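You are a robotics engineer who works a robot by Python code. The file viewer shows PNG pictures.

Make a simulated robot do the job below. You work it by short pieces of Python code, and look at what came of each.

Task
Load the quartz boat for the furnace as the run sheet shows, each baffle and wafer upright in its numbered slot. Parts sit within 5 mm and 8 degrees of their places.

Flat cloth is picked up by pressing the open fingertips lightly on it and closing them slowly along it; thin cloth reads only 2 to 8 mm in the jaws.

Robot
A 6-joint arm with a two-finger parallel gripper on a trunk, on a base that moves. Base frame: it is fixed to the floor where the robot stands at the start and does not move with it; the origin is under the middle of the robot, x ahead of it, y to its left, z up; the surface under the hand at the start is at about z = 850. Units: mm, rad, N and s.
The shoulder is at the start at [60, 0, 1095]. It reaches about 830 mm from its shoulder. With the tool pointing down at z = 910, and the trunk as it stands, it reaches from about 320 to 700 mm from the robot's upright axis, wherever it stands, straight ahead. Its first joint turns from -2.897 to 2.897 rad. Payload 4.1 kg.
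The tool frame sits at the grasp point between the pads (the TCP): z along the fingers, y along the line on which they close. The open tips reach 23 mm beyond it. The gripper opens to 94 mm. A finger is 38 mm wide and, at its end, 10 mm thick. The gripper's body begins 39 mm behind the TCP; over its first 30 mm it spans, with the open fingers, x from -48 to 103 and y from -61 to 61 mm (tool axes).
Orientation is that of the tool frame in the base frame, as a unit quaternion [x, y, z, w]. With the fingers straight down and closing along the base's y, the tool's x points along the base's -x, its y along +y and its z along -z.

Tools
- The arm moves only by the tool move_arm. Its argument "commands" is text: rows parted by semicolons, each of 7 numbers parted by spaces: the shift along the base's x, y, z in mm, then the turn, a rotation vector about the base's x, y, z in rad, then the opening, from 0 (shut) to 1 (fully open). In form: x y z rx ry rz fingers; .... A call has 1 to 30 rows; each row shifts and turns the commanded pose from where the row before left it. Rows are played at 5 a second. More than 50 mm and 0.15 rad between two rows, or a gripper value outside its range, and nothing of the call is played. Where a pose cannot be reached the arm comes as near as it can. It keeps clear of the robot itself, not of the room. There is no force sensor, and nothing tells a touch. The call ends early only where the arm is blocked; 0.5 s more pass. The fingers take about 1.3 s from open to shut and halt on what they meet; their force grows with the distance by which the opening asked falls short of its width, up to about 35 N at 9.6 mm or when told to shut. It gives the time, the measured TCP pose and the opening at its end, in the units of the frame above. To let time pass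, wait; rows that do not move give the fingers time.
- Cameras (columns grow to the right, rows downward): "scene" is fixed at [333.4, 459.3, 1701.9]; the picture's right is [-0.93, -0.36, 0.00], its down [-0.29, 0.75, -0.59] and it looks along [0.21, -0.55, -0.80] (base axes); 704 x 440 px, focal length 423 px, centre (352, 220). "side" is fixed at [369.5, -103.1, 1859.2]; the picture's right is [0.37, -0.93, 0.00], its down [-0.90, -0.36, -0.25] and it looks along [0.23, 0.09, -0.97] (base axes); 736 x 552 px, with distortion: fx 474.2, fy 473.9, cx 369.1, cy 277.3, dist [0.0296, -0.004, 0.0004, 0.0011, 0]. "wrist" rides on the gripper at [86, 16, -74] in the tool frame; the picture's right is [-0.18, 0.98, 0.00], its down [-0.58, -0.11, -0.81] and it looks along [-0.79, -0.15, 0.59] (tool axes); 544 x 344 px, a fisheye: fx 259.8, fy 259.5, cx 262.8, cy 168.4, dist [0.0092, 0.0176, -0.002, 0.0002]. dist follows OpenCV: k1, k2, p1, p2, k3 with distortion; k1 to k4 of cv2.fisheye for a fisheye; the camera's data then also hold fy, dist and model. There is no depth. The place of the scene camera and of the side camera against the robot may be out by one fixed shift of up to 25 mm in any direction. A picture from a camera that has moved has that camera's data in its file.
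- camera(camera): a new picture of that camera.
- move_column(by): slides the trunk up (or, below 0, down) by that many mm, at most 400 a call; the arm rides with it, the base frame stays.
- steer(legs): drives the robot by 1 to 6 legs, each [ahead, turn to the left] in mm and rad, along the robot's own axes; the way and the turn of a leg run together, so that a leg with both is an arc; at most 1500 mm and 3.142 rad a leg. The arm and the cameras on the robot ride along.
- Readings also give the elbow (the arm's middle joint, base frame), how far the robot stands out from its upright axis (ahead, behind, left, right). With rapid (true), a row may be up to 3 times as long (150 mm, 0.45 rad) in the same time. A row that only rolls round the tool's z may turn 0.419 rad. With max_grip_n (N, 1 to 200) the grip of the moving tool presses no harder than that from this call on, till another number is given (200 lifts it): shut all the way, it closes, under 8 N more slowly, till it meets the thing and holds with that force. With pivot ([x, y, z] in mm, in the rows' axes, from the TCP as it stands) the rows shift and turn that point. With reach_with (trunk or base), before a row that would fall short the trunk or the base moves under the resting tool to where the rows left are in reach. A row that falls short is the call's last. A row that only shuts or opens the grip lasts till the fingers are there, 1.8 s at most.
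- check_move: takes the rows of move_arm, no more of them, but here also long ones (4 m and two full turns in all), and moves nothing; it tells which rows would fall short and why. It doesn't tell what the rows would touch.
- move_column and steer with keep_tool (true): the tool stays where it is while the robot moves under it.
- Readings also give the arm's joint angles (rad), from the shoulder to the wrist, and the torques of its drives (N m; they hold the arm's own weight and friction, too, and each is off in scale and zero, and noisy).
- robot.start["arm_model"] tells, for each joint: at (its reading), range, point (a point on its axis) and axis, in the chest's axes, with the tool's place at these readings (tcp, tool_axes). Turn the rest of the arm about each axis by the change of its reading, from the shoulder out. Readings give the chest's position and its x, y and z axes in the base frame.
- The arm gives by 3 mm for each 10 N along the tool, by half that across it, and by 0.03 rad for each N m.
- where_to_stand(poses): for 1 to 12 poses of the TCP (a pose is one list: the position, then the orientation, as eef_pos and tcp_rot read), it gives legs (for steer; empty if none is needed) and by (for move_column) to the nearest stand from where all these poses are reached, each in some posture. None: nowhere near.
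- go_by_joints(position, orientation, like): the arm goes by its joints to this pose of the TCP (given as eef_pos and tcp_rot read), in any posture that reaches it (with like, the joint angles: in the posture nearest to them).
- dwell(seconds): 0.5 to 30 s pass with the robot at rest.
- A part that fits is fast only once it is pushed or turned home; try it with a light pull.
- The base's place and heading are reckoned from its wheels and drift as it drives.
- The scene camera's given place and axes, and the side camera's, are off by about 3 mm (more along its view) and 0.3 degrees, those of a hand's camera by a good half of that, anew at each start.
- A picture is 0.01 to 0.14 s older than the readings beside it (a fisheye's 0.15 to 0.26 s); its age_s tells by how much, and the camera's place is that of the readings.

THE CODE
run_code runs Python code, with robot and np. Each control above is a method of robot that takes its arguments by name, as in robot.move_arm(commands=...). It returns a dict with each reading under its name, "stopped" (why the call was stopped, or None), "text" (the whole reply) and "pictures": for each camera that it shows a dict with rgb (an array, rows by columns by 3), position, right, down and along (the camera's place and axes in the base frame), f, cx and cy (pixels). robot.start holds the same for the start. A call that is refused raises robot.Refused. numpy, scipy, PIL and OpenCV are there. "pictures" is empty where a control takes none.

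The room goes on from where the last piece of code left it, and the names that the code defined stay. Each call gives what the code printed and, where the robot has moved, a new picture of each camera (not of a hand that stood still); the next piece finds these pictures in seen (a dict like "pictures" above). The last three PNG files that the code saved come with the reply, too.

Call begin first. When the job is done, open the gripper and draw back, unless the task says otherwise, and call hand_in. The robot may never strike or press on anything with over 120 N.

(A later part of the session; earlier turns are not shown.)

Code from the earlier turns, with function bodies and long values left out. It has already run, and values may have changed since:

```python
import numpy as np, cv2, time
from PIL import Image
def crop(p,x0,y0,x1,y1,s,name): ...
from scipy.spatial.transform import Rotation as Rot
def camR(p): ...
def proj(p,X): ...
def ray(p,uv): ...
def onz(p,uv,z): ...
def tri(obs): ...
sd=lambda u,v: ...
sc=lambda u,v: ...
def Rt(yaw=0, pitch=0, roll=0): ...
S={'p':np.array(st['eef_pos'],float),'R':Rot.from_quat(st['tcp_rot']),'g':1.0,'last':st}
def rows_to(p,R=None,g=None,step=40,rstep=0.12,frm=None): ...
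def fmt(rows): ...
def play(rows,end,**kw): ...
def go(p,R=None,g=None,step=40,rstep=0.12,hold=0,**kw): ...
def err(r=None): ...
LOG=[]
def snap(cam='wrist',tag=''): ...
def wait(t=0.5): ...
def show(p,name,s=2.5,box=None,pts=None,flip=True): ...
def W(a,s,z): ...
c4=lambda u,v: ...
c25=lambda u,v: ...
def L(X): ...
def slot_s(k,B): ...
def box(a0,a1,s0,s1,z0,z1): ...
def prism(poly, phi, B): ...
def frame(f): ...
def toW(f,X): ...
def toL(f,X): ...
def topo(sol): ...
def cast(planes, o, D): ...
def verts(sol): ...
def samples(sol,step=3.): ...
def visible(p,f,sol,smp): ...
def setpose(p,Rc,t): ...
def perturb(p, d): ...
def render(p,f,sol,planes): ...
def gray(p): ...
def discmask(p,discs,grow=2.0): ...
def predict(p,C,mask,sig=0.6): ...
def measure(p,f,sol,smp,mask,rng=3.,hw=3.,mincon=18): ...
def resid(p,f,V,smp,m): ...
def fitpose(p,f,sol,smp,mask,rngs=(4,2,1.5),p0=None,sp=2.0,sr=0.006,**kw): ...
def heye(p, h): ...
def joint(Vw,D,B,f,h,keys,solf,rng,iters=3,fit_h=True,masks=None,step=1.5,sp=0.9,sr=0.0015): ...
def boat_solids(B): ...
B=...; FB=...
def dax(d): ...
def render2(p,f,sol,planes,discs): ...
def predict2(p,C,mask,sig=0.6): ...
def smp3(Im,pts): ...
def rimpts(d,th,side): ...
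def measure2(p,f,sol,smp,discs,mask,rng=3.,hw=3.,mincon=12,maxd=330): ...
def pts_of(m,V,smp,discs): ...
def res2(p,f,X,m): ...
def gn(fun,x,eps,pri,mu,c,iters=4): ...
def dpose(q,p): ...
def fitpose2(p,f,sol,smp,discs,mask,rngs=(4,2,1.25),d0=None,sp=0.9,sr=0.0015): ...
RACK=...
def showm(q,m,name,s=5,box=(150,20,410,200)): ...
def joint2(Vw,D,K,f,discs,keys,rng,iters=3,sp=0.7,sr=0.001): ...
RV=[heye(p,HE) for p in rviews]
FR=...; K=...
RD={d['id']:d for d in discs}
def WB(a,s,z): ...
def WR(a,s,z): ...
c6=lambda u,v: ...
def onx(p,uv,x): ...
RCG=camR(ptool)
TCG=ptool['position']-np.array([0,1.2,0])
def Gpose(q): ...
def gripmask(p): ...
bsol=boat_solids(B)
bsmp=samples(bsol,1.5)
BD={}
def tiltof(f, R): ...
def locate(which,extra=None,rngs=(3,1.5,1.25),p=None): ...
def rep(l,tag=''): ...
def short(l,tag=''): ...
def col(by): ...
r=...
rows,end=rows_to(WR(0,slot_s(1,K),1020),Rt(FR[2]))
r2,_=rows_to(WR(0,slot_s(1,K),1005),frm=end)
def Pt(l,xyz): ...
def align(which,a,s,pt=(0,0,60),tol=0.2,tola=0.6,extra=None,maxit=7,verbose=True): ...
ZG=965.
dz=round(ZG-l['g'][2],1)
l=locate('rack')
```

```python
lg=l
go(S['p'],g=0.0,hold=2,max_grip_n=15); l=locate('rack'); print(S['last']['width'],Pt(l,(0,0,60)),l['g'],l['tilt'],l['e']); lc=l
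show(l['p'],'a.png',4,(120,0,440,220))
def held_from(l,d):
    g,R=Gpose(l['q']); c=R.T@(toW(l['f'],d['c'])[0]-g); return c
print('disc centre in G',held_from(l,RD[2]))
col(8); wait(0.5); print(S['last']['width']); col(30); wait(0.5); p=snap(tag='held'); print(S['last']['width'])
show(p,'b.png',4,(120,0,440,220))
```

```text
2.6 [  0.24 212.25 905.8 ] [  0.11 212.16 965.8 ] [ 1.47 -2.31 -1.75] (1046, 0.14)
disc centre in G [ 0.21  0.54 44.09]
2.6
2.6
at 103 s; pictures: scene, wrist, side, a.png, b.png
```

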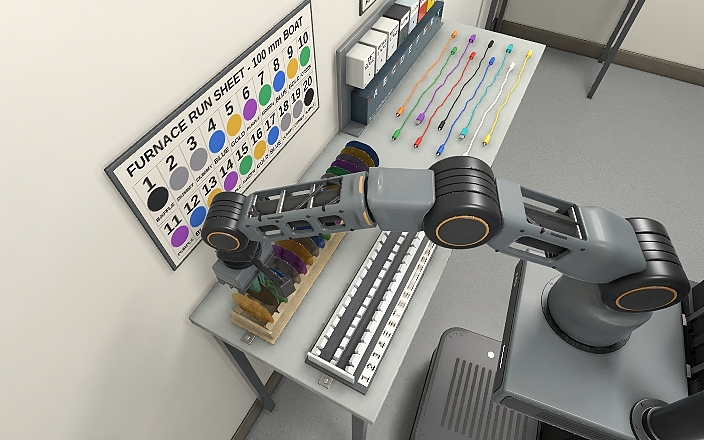

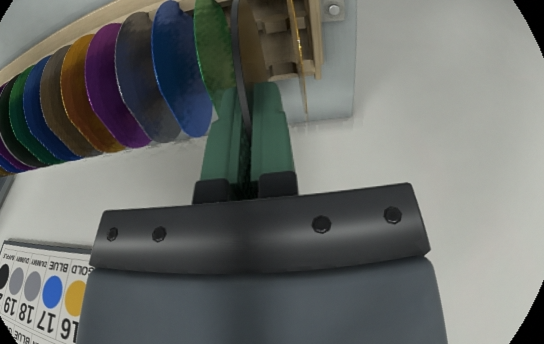

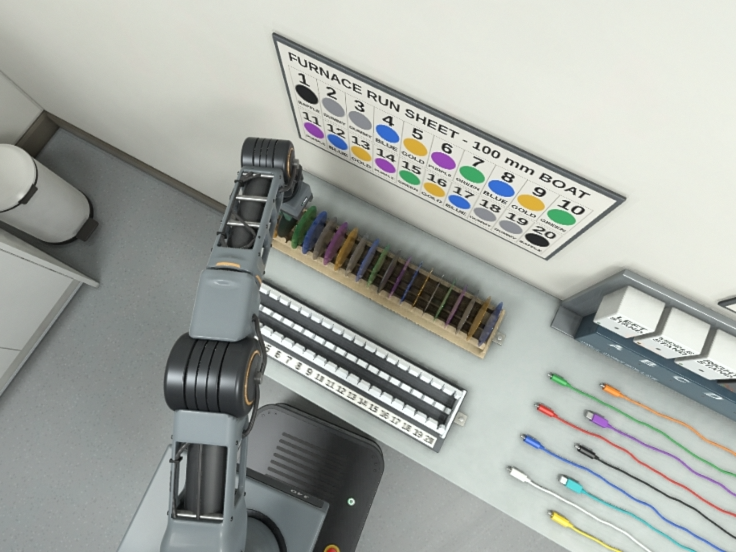

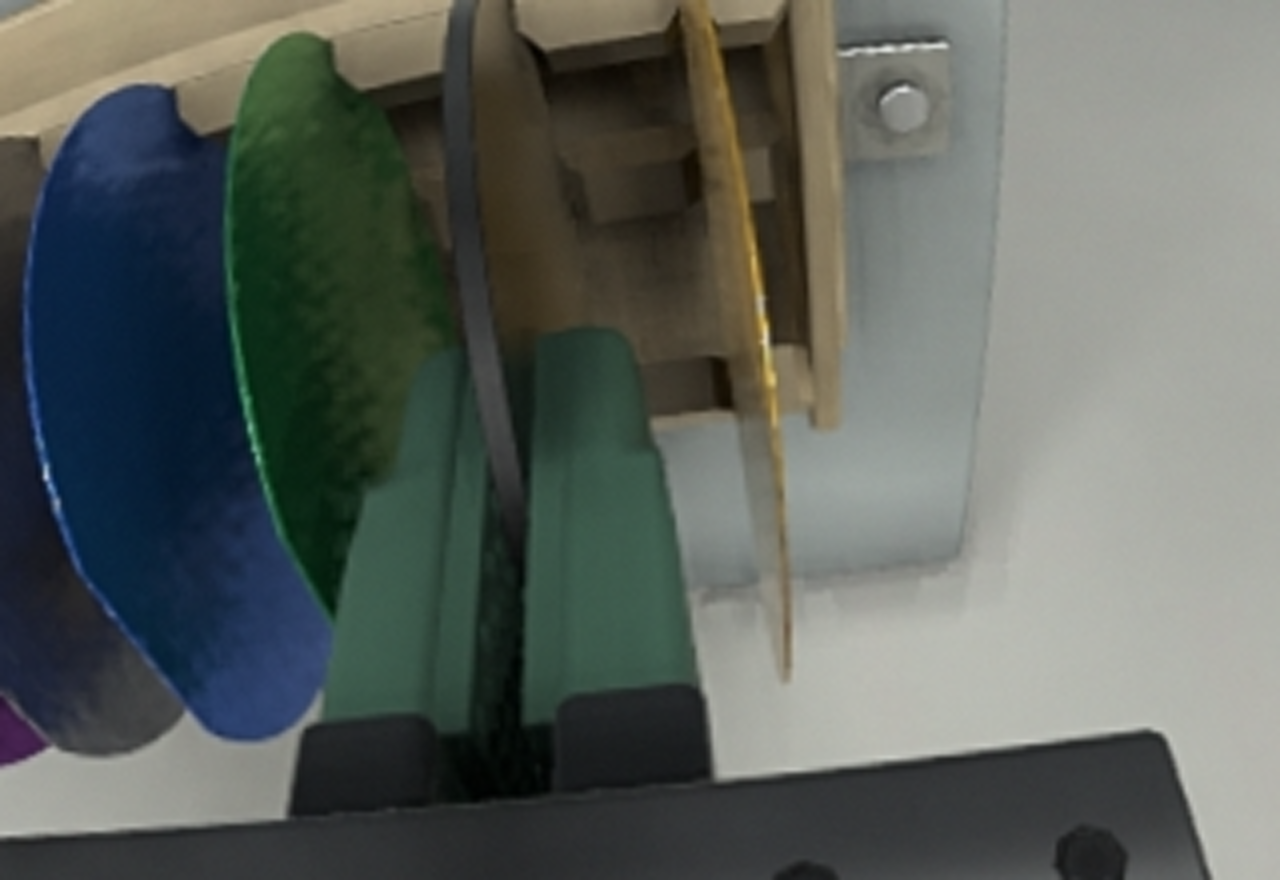

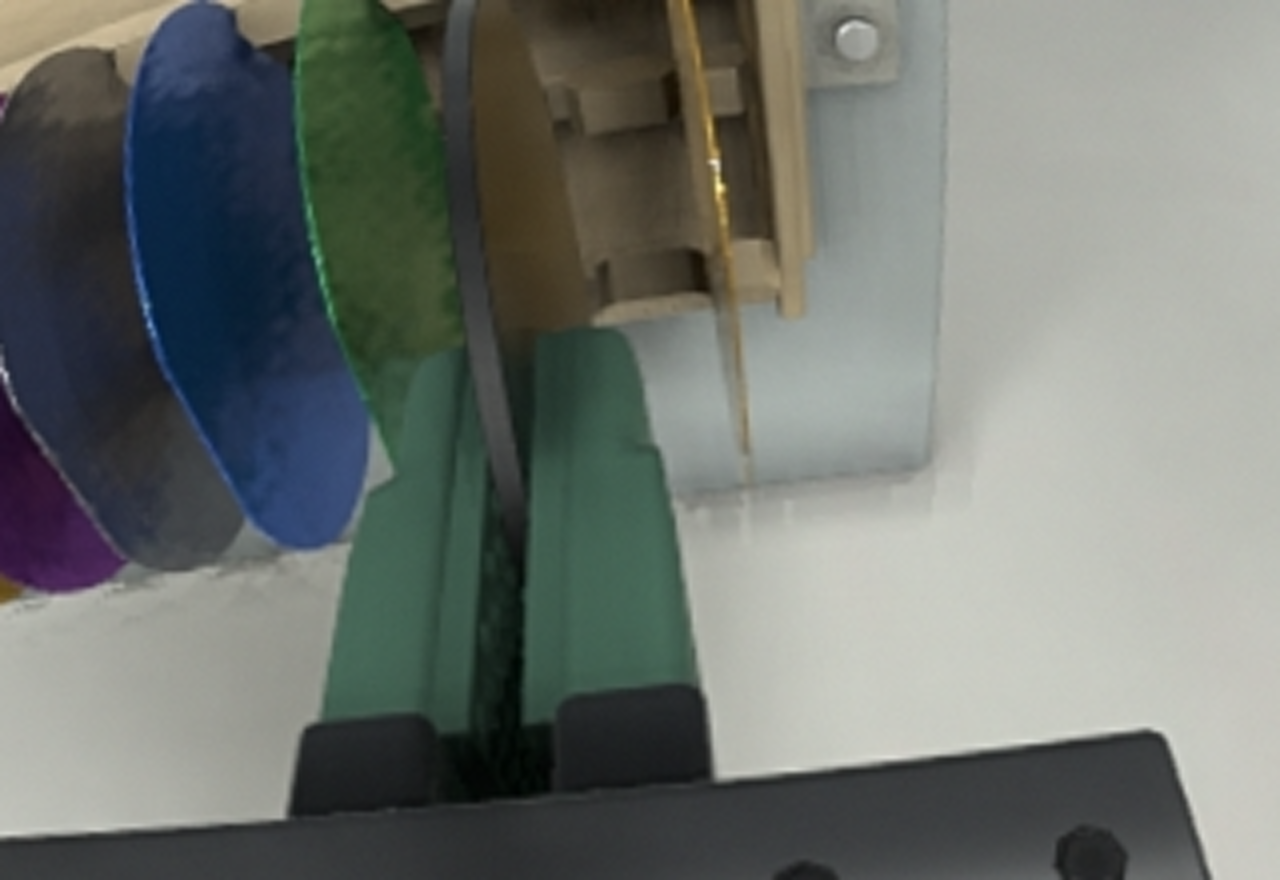

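```python
H=dict(c=np.array([0.2,0.,44.1]),lean=0.,yaw=0.,t=3.,id='held'); del RD[2]
def held_in(q,f,H):
    g,R=Gpose(q); Rf,_=frame(f); e1,n,e2=dax(H); nn=Rf.T@R@n
    return dict(c=toL(f,g+R@H['c'])[0],lean=float(np.arcsin(nn[2])),yaw=float(np.arctan2(-nn[0],nn[1])),t=H['t'],id='held',excl=0.7)
def heldmask(p,H,grow=2.):
    e1,n,e2=dax(H); return discmask(setpose(p,RCG,TCG),[(H['c'],e1,e2)],grow+H['t']/2)
def fitheld(l,H,sol,smp,ds,rngs=(3,1.5,1.25),pri=(1.,.5,1.,.008,.008)):
    x=np.r_[H['c'],H['lean'],H['yaw']]; mu=x.copy(); mk=lambda x:{**H,'c':x[:3],'lean':x[3],'yaw':x[4]}
    for rng in rngs:
        dl=[held_in(l['q'],l['f'],mk(x))]+list(ds.values()); m=measure2(l['q'],l['f'],sol,smp,dl,gripmask(l['p']),rng,mincon=8)
        s=m['di']==0; m={k:(v[s] if k!='Pd' else v) for k,v in m.items()}
        x,cov,r=gn(lambda x:res2(l['q'],l['f'],rimpts(held_in(l['q'],l['f'],mk(x)),m['th'],m['side']),m)*1.5,x,np.array([.01]*3+[1e-4]*2),np.array(pri),mu,0.4*rng)
    return mk(x),m,(len(r),round(float(np.median(np.abs(r))),2) if len(r) else 9),np.sqrt(np.diag(cov))
def carry(j,k):
    go(WR(-45,slot_s(j,K),1088),step=20)
    go(WB(60,slot_s(k,B),1088),Rt(FB[2]),step=30)
    go(WB(0,slot_s(k,B),1080),step=25)
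    go(WB(0,slot_s(k,B),1005),step=20)
carry(2,1)
l=locate('boat',heldmask(LOG[-1],H)); rep(l)
H2,m,e,sg=fitheld(l,H,bsol,bsmp,BD); print(H2,e,sg); print(held_in(l['q'],FB,H2))
showm(l['q'],m,'a.png',6,(190,0,330,140)); showm(l['q'],l['m'],'b.png',2.5,(0,0,544,240))
```

```text
G [   1.01  236.91 1001.92] G-cmd [ 1.01 -0.59 -3.08] read-cmd [ 1.31 -1.36 -3.2 ] tilt [-0.4 -2.2 -2.1] d [ 0.75 -0.2  -1.18] (2480, 0.16)
{'c': array([ 0.36, -0.3 , 43.94]), 'lean': np.float64(-0.0009882532707678041), 'yaw': np.float64(-0.0014967811103296777), 't': 3.0, 'id': 'held'} (46, 0.12) [0.47 0.19 0.94 0.   0.  ]
{'c': array([  0.74, 236.6 , 957.98]), 'lean': 0.0005759564424437791, 'yaw': -0.0005811353559420956, 't': 3.0, 'id': 'held', 'excl': 0.7}
at 108 s; pictures: scene, wrist, side, a.png, b.png
```

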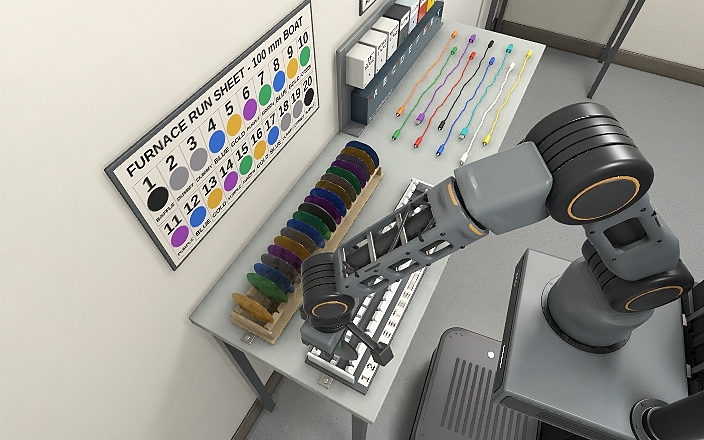

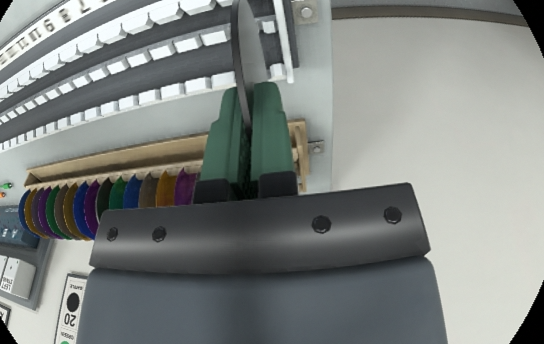

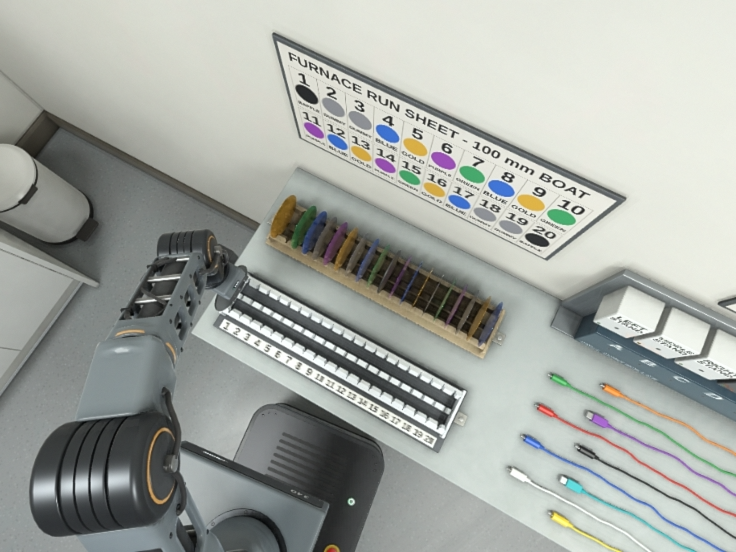

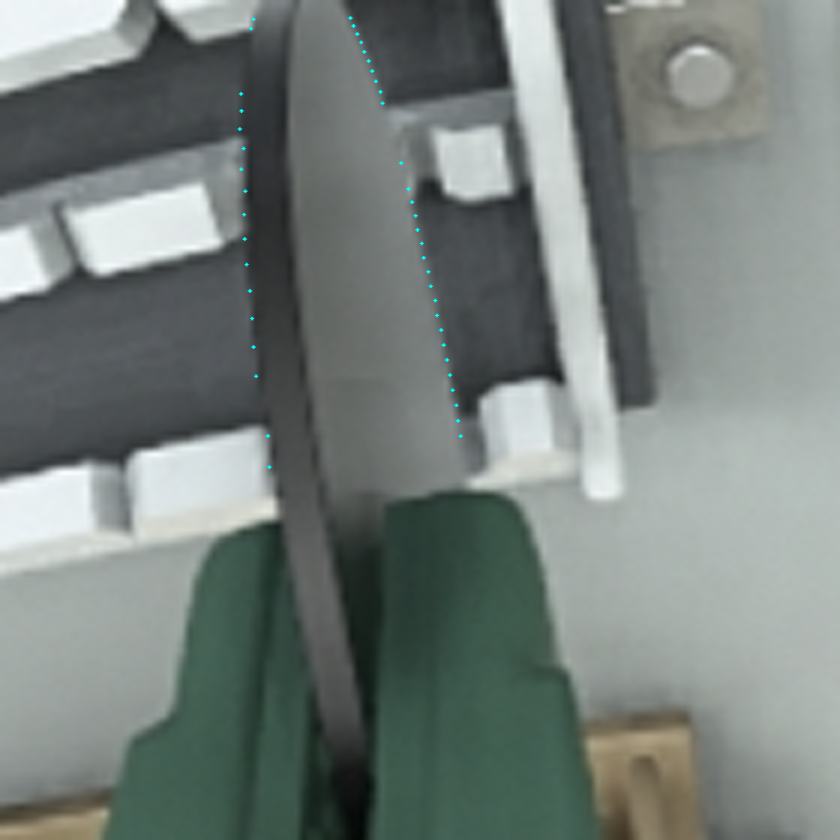

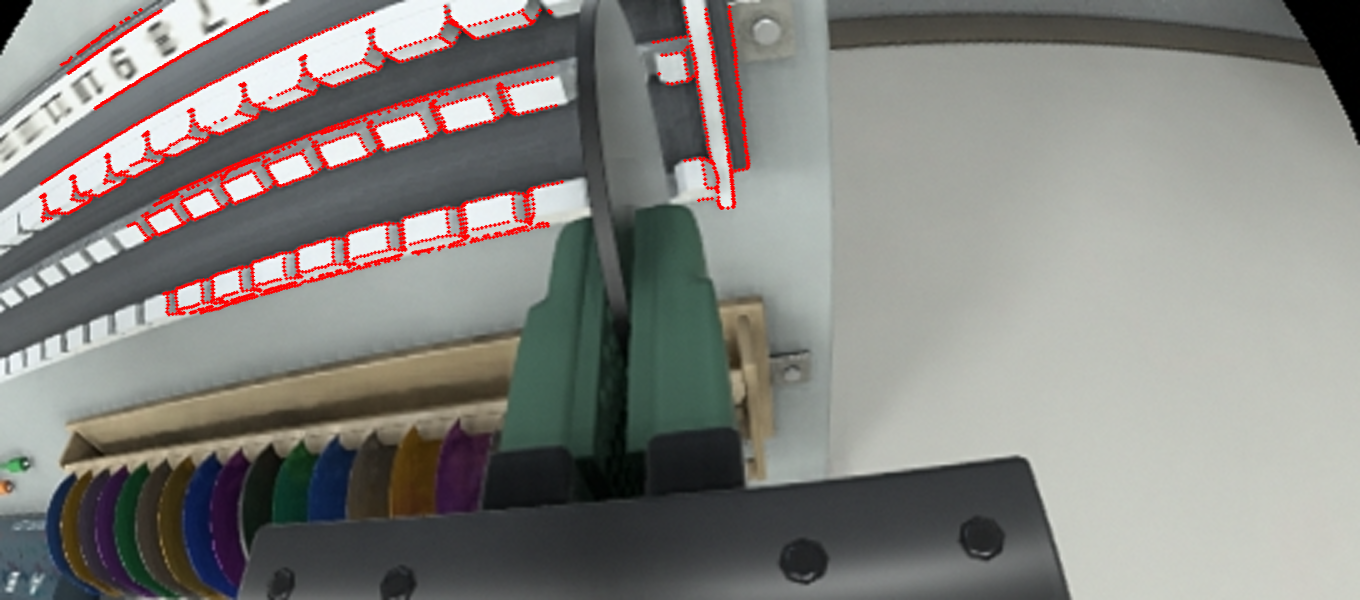

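```python
def align(which,a,s,pt=(0,0,60),tol=0.2,tola=0.6,extra=None,maxit=10,verbose=True):
    Rf,_=frame(FB if which=='boat' else FR)
    for it in range(maxit):
        l=locate(which,extra); X=Pt(l,pt); e=np.array([a-X[0],s-X[1],0]); l['err']=e; l['X']=X; l['it']=it
        if verbose: print('  ',which,'err',e[:2],'z %.2f'%l['g'][2],'tilt',np.round(l['tilt'],1),l['e'])
        if l['e'][0]<400 or l['e'][1]>0.4 or np.abs(e).max()>6: raise RuntimeError('doubtful fit %s %s'%(l['e'],e))
        rot=np.array([-l['tilt'][0] if abs(l['tilt'][0])>3.5 else 0,0,-l['tilt'][2] if abs(l['tilt'][2])>3.5 else 0])/1000
        if abs(e[1])<tol and abs(e[0])<tola and not rot.any(): return l
        if abs(e[0])<tola*0.7: e[0]=0
        dR=Rot.from_rotvec(Rf@rot); arm=l['R']@np.array(pt,float)
        go(S['p']+Rf@e*0.85-(dR.apply(arm)-arm),dR*S['R'])
    raise RuntimeError('no alignment')
H=H2; hm=heldmask(LOG[-1],H)
l=align('boat',0,slot_s(1,B),pt=H['c']+[0,0,25],extra=hm)
def hs(l): 
    d=held_in(l['q'],FB,H); print('disc',d['c'],'lean %.1f yaw %.1f'%(d['lean']*1000,d['yaw']*1000),'pitch %.1f'%l['tilt'][1],l['e'],'tq',S['last']['joint torques']); return d
d=hs(l)
col(round(940-d['c'][2],1)); l=locate('boat',hm); d=hs(l)
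show(l['p'],'a.png',6,(190,0,330,140))
```

```text
boat err [-0.84  0.86] z 1002.05 tilt [-0.4 -2.3 -2. ] (2330, 0.15)
   boat err [ 0.08 -1.01] z 1001.48 tilt [-0.9 -3.  -2.1] (2476, 0.16)
   boat err [0.48 0.25] z 1001.52 tilt [ 0.6 -2.7 -1.9] (2578, 0.17)
   boat err [0.27 0.05] z 1001.98 tilt [-0.9 -1.7 -2.4] (2428, 0.15)
disc [ -0.31 237.47 958.04] lean 0.1 yaw -0.9 pitch -1.7 (2428, 0.15) tq [0.01, -16.22, -0.4, -5.71, 0.15, -0.04, -0.07]
disc [ -0.23 237.63 939.59] lean 0.8 yaw -0.4 pitch -2.3 (2610, 0.16) tq [0.0, -15.9, -0.12, -5.84, 0.17, 0.0, -0.06]
at 113 s; pictures: scene, wrist, side, a.png
```

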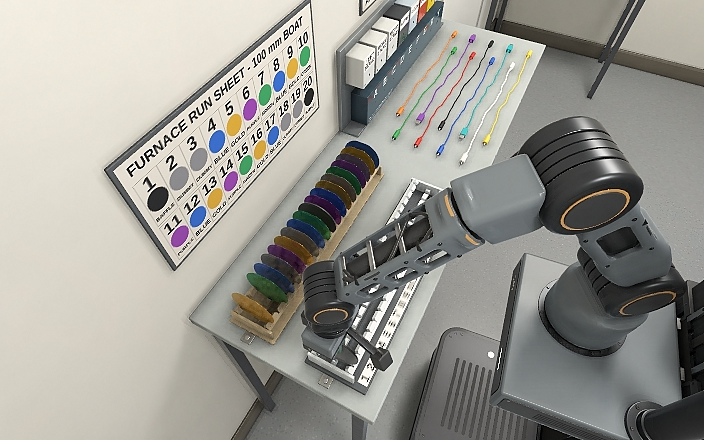

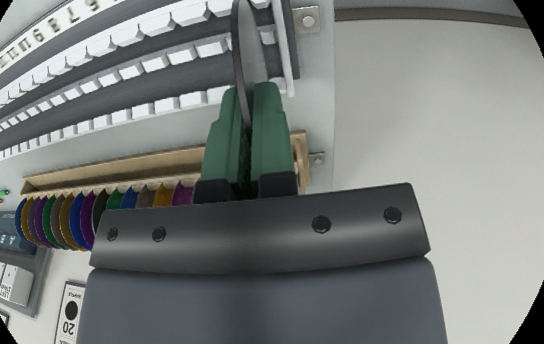

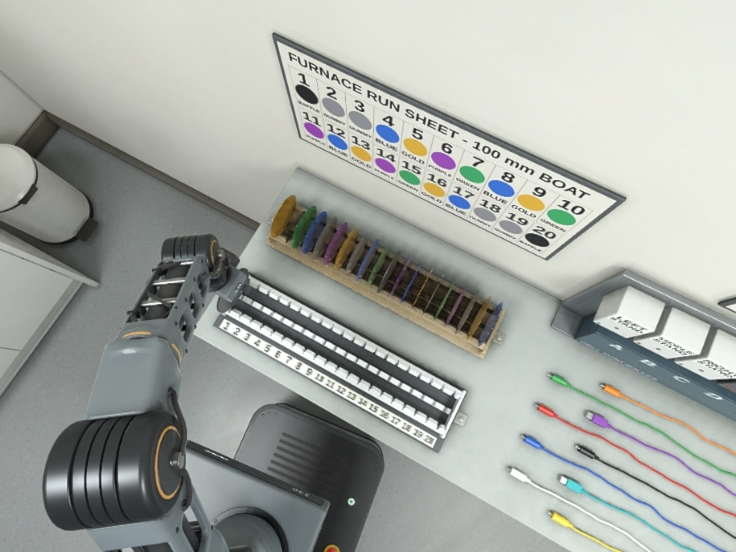

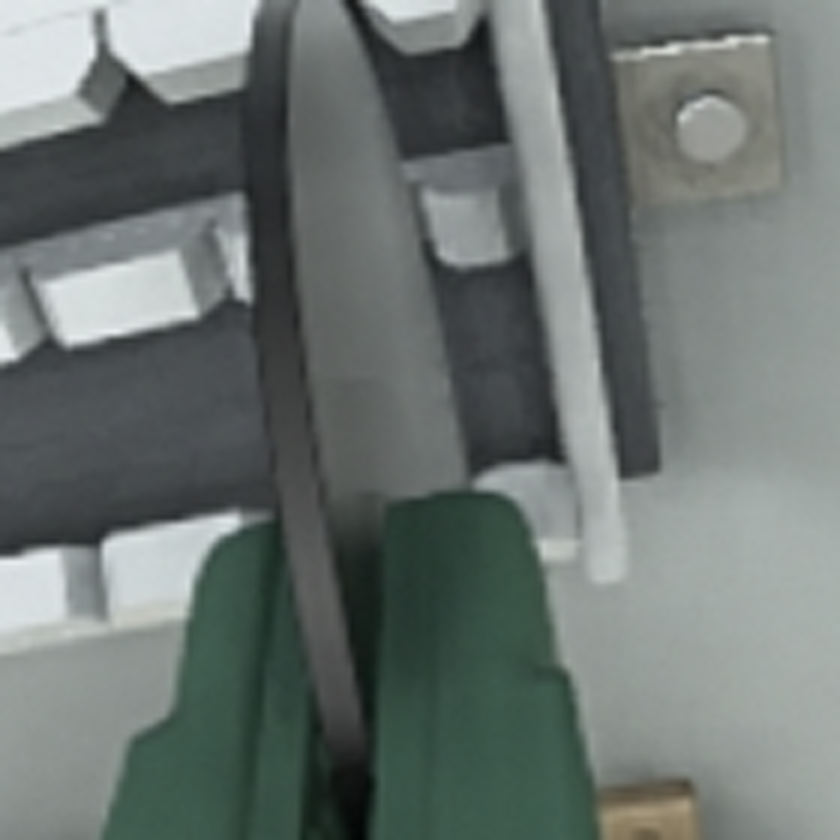

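```python
for by in(-6,-4,-3,-2,-1.5):
    col(by); l=locate('boat',hm); d=hs(l)
show(l['p'],'a.png',6,(190,0,330,140))
```

```text
disc [ -0.08 237.82 933.71] lean -0.1 yaw -0.9 pitch -2.2 (2621, 0.14) tq [0.21, -15.88, -0.05, -6.0, 0.16, -0.08, -0.06]
disc [ -0.09 237.97 929.84] lean 0.1 yaw -0.7 pitch -2.5 (2692, 0.15) tq [-0.3, -15.94, 0.03, -5.77, 0.13, -0.06, -0.11]
disc [ -0.01 237.82 927.03] lean -0.4 yaw -0.9 pitch -2.8 (2668, 0.15) tq [-0.22, -16.11, -0.14, -5.77, 0.15, -0.1, -0.03]
disc [  0.08 237.8  924.98] lean -0.1 yaw -1.0 pitch -2.4 (2647, 0.15) tq [0.08, -15.96, -0.2, -5.76, 0.21, -0.05, -0.14]
disc [ -0.04 237.84 923.46] lean -0.5 yaw -0.9 pitch -2.5 (2635, 0.15) tq [-0.12, -15.93, 0.01, -5.95, 0.19, -0.05, -0.09]
at 119 s; pictures: scene, wrist, side, a.png
```

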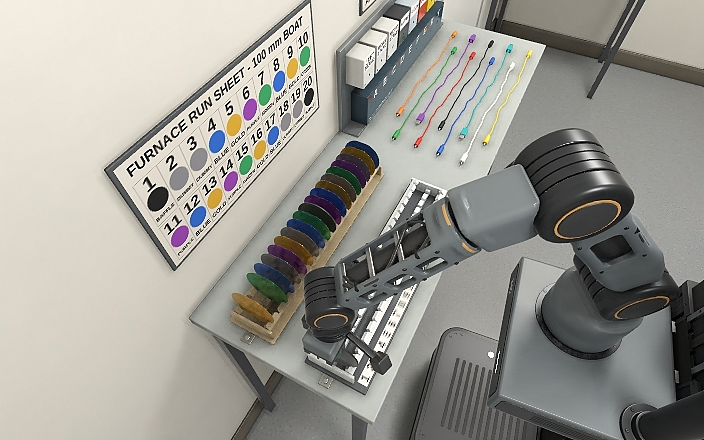

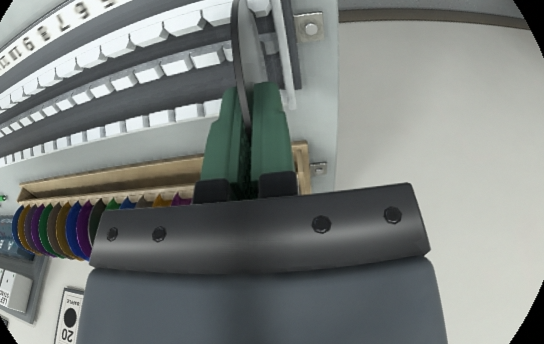

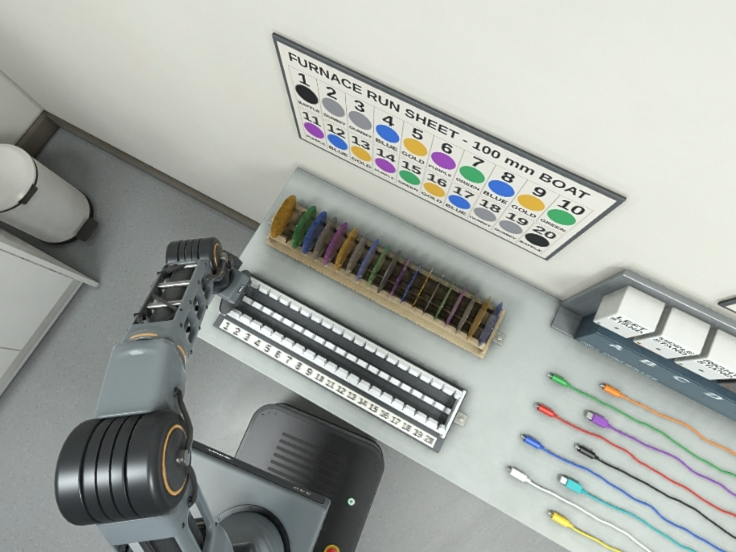

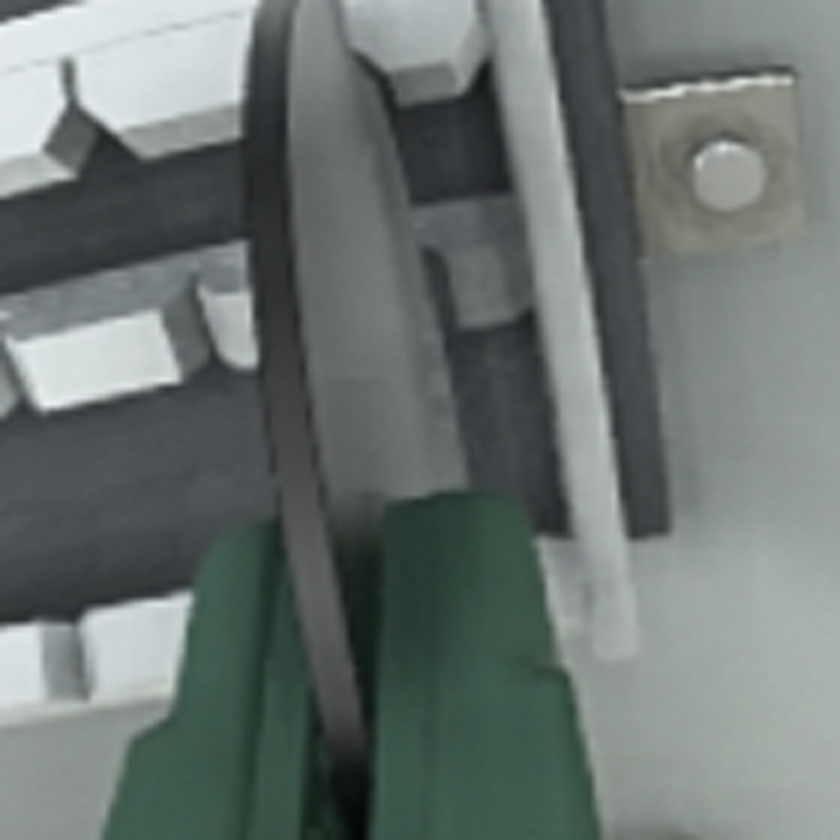

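```python
col(-0.8); l=locate('boat',hm); d=hs(l); pb=l['p']
go(S['p'],g=0.15,hold=1); l=locate('boat',hm); hs(l); pa=l['p']; print(S['last']['width'])
def fitdisc(ls,d,sol,smp,ds,rngs=(3,1.5,1.25),pri=(2.,1.,2.,.03,.02)):
    x=np.r_[d['c'],d['lean'],d['yaw']]; mu=x.copy(); mk=lambda x:{**d,'c':x[:3],'lean':x[3],'yaw':x[4]}
    for rng in rngs:
        ms=[]
        for l in ls:
            m=measure2(l['q'],l['f'],sol,smp,[mk(x)]+[v for v in ds.values() if v['id']!=d['id']],gripmask(l['p']),rng,mincon=8); s=m['di']==0; ms.append({k:(v[s] if k!='Pd' else v) for k,v in m.items()})
        x,cov,r=gn(lambda x:np.concatenate([res2(l['q'],l['f'],rimpts(mk(x),m['th'],m['side']),m)*1.5 for l,m in zip(ls,ms)]),x,np.array([.01]*3+[1e-4]*2),np.array(pri),mu,0.4*rng)
    return mk(x),ms,(len(r),round(float(np.median(np.abs(r))),2) if len(r) else 9),np.sqrt(np.diag(cov))
BD[1]=dict(c=np.array([0,slot_s(1,B),922.]),lean=0.,yaw=0.,t=3.,id=1,excl=0.7)
l1=locate('boat',p=pa)
col(40); l2=locate('boat')
go(S['p']+[0,0,20]); go(WB(-50,150,1020)); l3=locate('boat')
d,ms,e,sg=fitdisc([l1,l2,l3],BD[1],bsol,bsmp,BD); print(d,e,sg)
Image.fromarray(np.hstack([show(pb,None,5,(200,0,320,160)),show(pa,None,5,(200,0,320,160))])).save('a.png'); showm(l3['q'],ms[2],'b.png',4,(240,0,500,200))
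print(S['last']['trunk travel left (down, up)'])
```

```text
disc [ -0.02 237.79 922.77] lean -0.2 yaw -0.8 pitch -2.5 (2643, 0.15) tq [-0.1, -15.84, 0.01, -5.91, 0.17, -0.1, -0.07]
disc [ -0.01 237.89 922.71] lean -0.1 yaw -0.8 pitch -2.7 (2530, 0.15) tq [0.23, -15.85, -0.07, -5.63, 0.17, -0.06, -0.07]
13.7
{'c': array([ -0.12, 238.19, 922.  ]), 'lean': np.float64(-0.009072494879041958), 'yaw': np.float64(0.0024031261467718883), 't': 3.0, 'id': 1, 'excl': 0.7} (155, 0.12) [0.12 0.06 0.22 0.   0.  ]
[-570.0, 20.0]
at 125 s; pictures: scene, wrist, side, a.png, b.png
```

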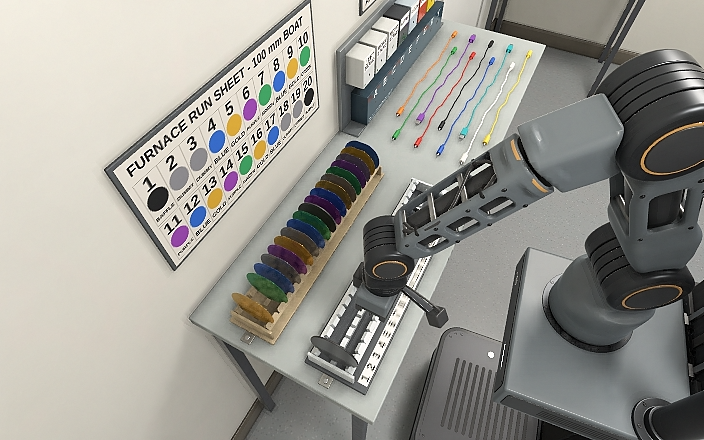

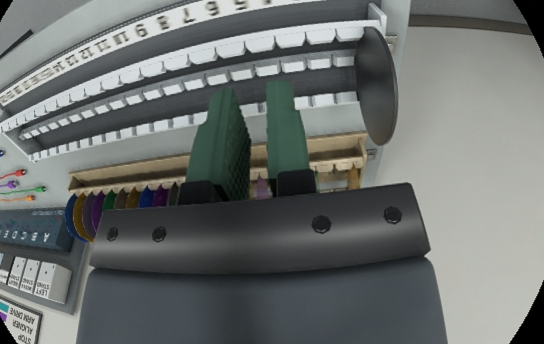

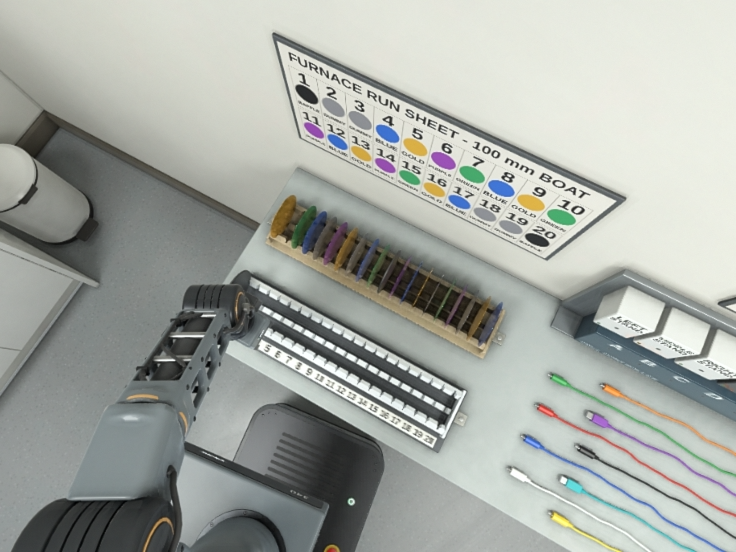

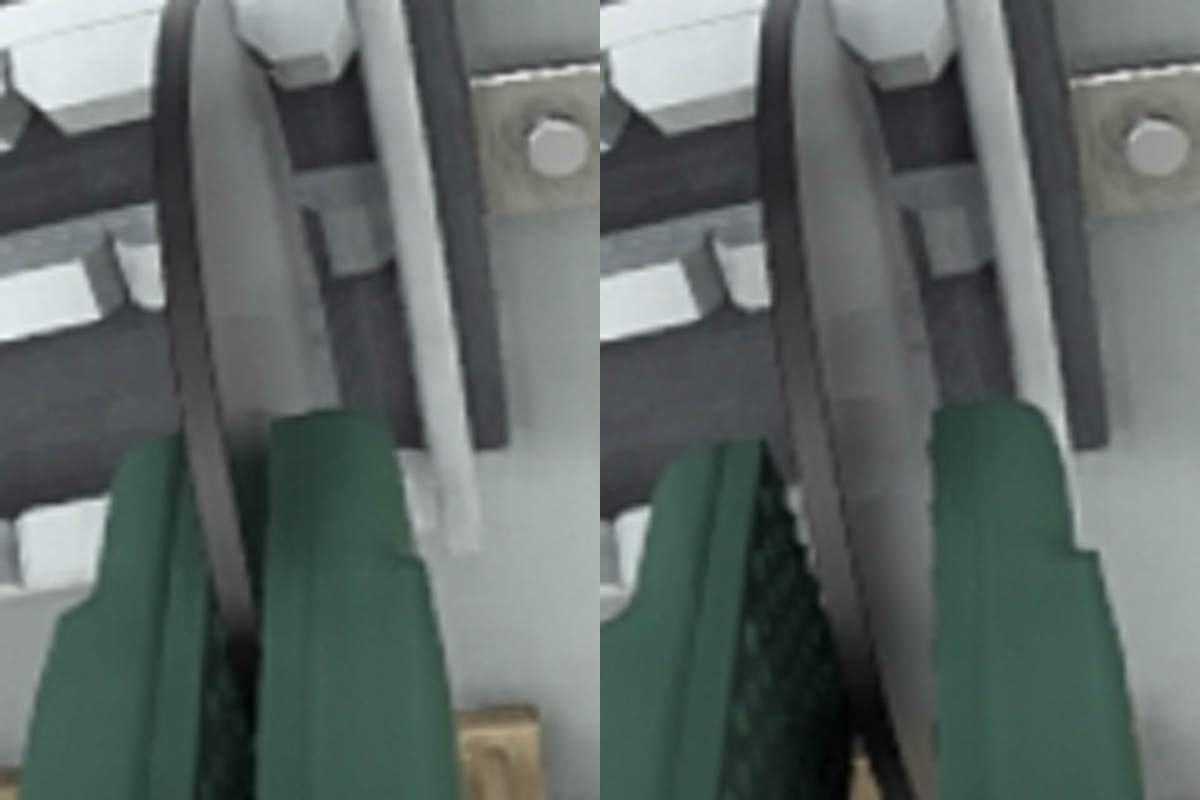

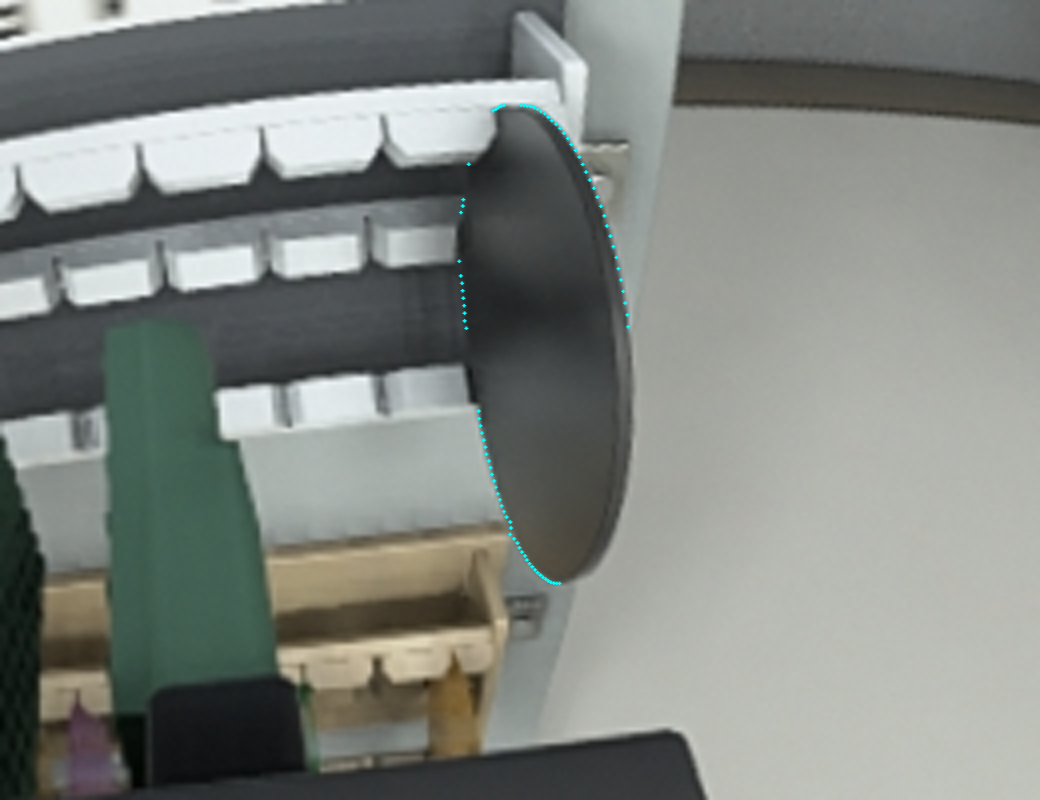

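```python
BD[1]=d
def up_left(): return S['last']['trunk travel left (down, up)'][1]
def trunk_home():
    by=up_left()-25
    if abs(by)>1.5: col(by)
def pick(j,verbose=False):
    global H,hm
    s=slot_s(j,K); cur=toL(FB,S['p'])[0]
    assert abs(S['g']-0.15)<1e-6
    if cur[2]<1024: go([*S['p'][:2],1026],step=25)
    go(WR(0,s,1028),Rt(FR[2]),step=35); go(WR(0,s,1007),step=15)
    l=align('rack',0,s+0.1,tol=0.25,tola=1.2,verbose=verbose); it=l['it']
    col(round(ZG-l['g'][2]-0.5,1)); l=locate('rack'); X=Pt(l,(0,0,60))
    if abs(X[1]-s-0.1)>0.45: print('  realign',X); l=align('rack',0,s+0.1,tol=0.3,tola=1.5,verbose=verbose); X=Pt(l,(0,0,60))
    assert abs(l['g'][2]-ZG)<2.5,l['g']
    c=held_from(l,RD[j]); pre=l
    go(S['p'],g=0.0,hold=2,max_grip_n=15); w=S['last']['width']
    H=dict(c=np.array([c[0],-0.25,c[2]]),lean=0.,yaw=0.,t=RD[j]['t'],id='held'); S['dj']=RD.pop(j)
    l=locate('rack',heldmask(LOG[-1],H)); X2=Pt(l,(0,0,60))
    print('pick',j,RACK[j-1],'it',it,'ds %.2f -> %.2f'%(X[1]-s,X2[1]-s),'z %.1f'%l['g'][2],'c',c,'tilt',np.round(l['tilt'],1),'w',w,l['e'])
    col(6); col(up_left()-25); wait(0.5); S['pheld']=snap(tag='held'); S['pgrip']=l['p']; S['ppre']=pre['p']; hm=heldmask(LOG[-1],H)
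def hover(j,k,verbose=False):
    global H,hm
    carry(j,k)
    l=locate('boat',hm); H2,m,e,sg=fitheld(l,H,bsol,bsmp,BD); S['mh']=(l['q'],m)
    print('held',H2['c'],'lean %.1f yaw %.1f'%(H2['lean']*1000,H2['yaw']*1000),e,'w',S['last']['width'])
    if e[0]<15 or e[1]>0.45 or np.abs(H2['c']-H['c']).max()>1.6 or abs(H2['c'][1]+0.25)>0.6: raise RuntimeError('check the held disc')
    H=H2
go(S['p']+[0,0,5]); trunk_home()
pick(5,True)
Image.fromarray(np.hstack([show(S[k],None,4,(190,0,320,170)) for k in('ppre','pgrip','pheld')])).save('a.png')
```

```text
rack err [-1.1  -1.74] z 1005.57 tilt [-1.1 -3.3 -1.6] (1061, 0.17)
   rack err [-0.56  0.1 ] z 1005.74 tilt [-0.1 -2.5 -2.1] (1166, 0.18)
pick 5 dummy it 1 ds 0.24 -> 0.36 z 964.1 c [ 0.63 -0.22 42.47] tilt [-1.2 -2.9 -1.9] w 0.2 (1266, 0.16)
at 137 s; pictures: scene, wrist, side, a.png
```

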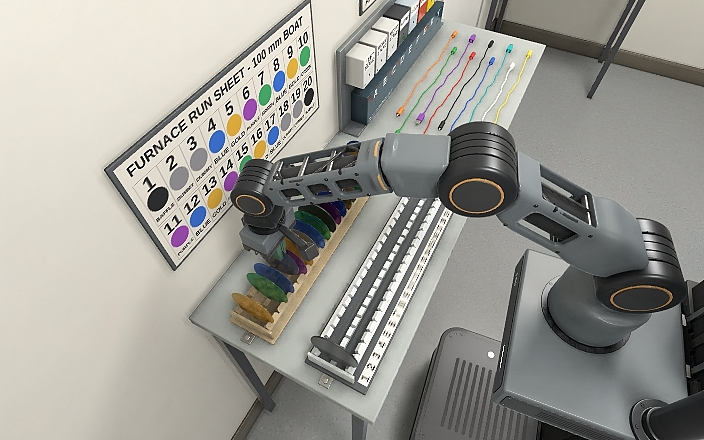

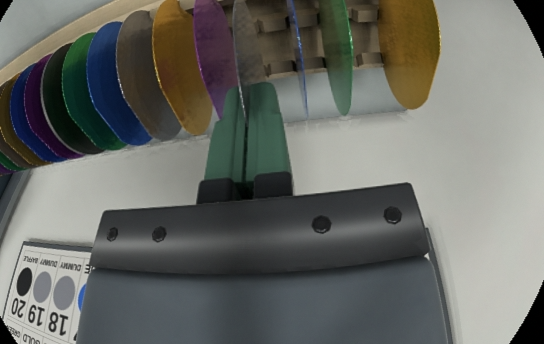

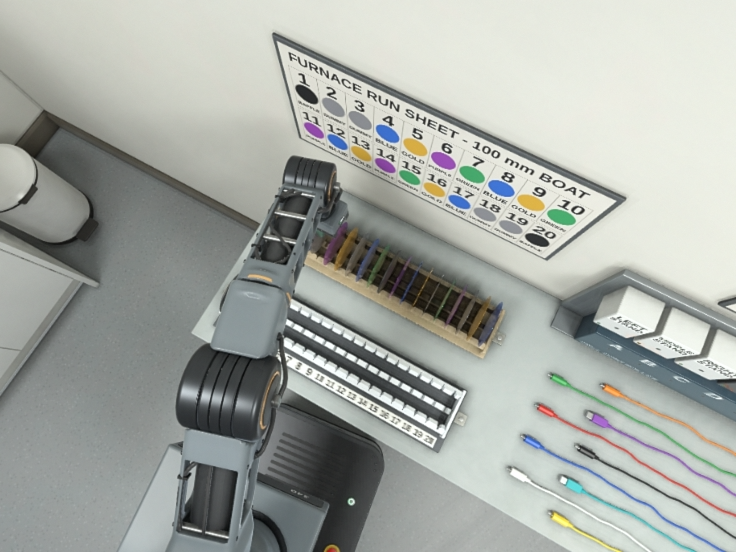

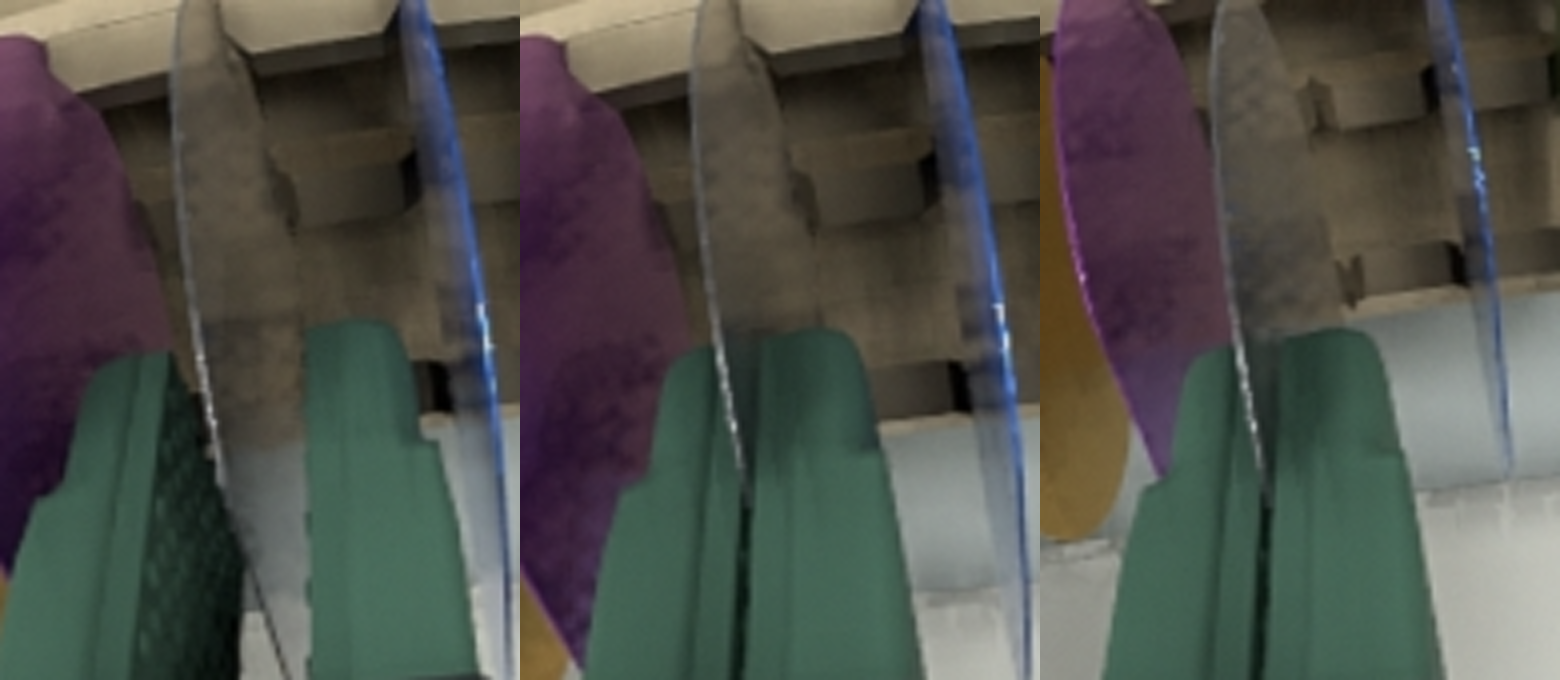

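```python
hover(5,2)
l=align('boat',0,slot_s(2,B),pt=H['c']+[0,0,25],extra=hm); d=hs(l)
col(round(940-d['c'][2],1)); l=locate('boat',hm); d=hs(l)
showm(*S['mh'],'a.png',6,(190,0,330,140)); showm(l['q'],l['m'],'b.png',2.5,(0,0,544,240))
```

```text
held [ 0.29 -0.33 42.3 ] lean -0.4 yaw -2.0 (30, 0.34) w 0.2
   boat err [-0.47  0.62] z 1002.88 tilt [-0.9 -3.  -1.7] (2571, 0.16)
   boat err [-0.96 -0.93] z 1002.60 tilt [-1.6 -3.  -2.2] (2517, 0.15)
   boat err [0.36 0.86] z 1002.59 tilt [-1.2 -2.7 -2. ] (2538, 0.16)
   boat err [ 0.04 -0.64] z 1002.45 tilt [-0.7 -2.8 -1.9] (2528, 0.15)
   boat err [ 0.87 -0.34] z 1002.35 tilt [-1.3 -3.  -2. ] (2555, 0.15)
   boat err [ 0.28 -0.31] z 1002.30 tilt [-0.6 -2.3 -2. ] (2586, 0.15)
   boat err [-0.24  0.44] z 1002.06 tilt [-1.6 -1.7 -2.2] (2635, 0.15)
   boat err [-0.24  0.43] z 1002.10 tilt [-1.5 -1.8 -2.2] (2603, 0.15)
   boat err [ 0.31 -0.57] z 1001.97 tilt [-1.5 -2.9 -2.1] (2541, 0.15)
   boat err [ 0.3  -0.55] z 1002.00 tilt [-1.4 -3.  -2.2] (2483, 0.15)
Traceback (most recent call last):
  File "code27", line 3, in <module>
    l=align('boat',0,slot_s(2,B),pt=H['c']+[0,0,25],extra=hm); d=hs(l)
  File "code23", line 13, in align
    raise RuntimeError('no alignment')
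RuntimeError: no alignment
at 152 s; pictures: scene, wrist, side
```

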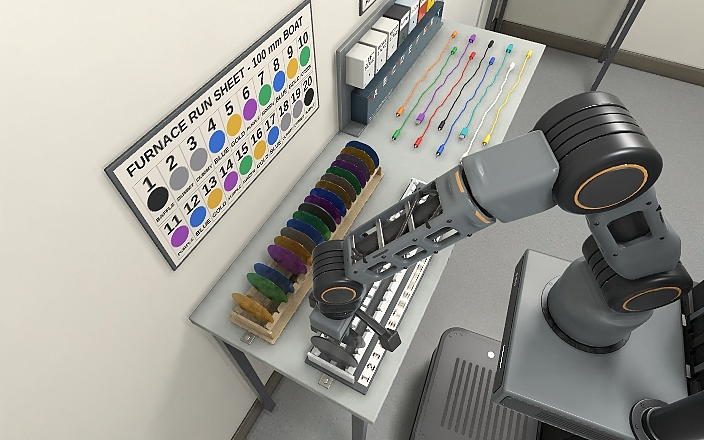

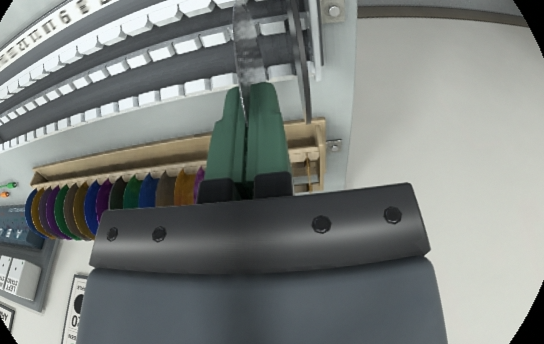

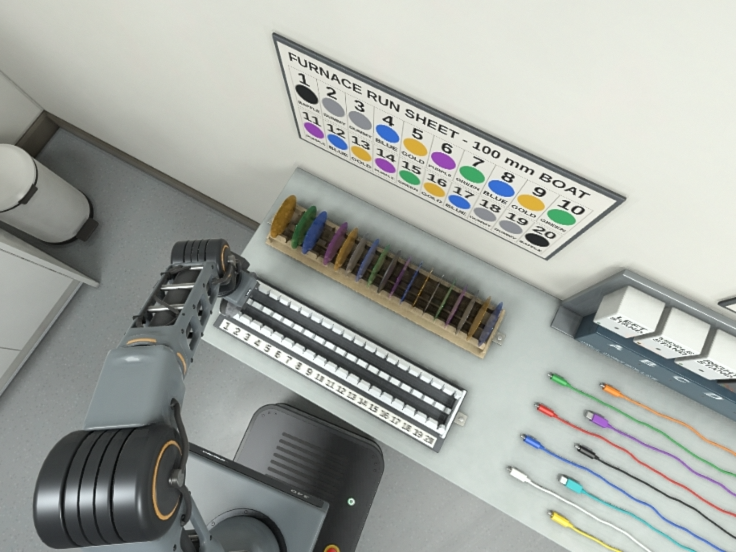

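```python
for p in LOG[-11:]: print(toL(FB,p['cmd'][0])[0],p['q'])
print(S['last']['joint angles'],toL(FB,S['p']))
showm(*S['mh'],'a.png',6,(190,0,330,140))
```

```text
[  -0.   212.5 1005. ] [-0.447, 0.517, 0.0, 1.817, -0.003, 0.803, 0.565]
[  -0.   212.5 1005. ] [-0.447, 0.517, 0.0, 1.817, -0.003, 0.803, 0.565]
[  -0.4   213.03 1005.  ] [-0.45, 0.52, 0.0, 1.813, -0.003, 0.805, 0.569]
[  -1.22  212.24 1005.  ] [-0.449, 0.515, 0.0, 1.822, -0.003, 0.801, 0.567]
[  -1.22  212.97 1005.  ] [-0.45, 0.518, 0.0, 1.817, -0.003, 0.803, 0.569]
[  -1.22  212.42 1005.  ] [-0.45, 0.517, 0.0, 1.82, -0.003, 0.801, 0.569]
[  -0.48  212.13 1005.  ] [-0.45, 0.518, 0.0, 1.819, -0.003, 0.801, 0.569]
[  -0.48  211.87 1005.  ] [-0.449, 0.518, 0.0, 1.819, -0.003, 0.801, 0.567]
[  -0.48  212.24 1005.  ] [-0.449, 0.518, 0.0, 1.819, -0.003, 0.801, 0.567]
[  -0.48  212.61 1005.  ] [-0.45, 0.518, 0.0, 1.819, -0.003, 0.801, 0.569]
[  -0.48  212.13 1005.  ] [-0.45, 0.518, 0.0, 1.819, -0.003, 0.801, 0.569]
[-0.449, 0.517, 0.0, 1.822, -0.003, 0.799, 0.567] [[  -0.48  211.67 1005.  ]]
at 152 s; pictures: a.png
```

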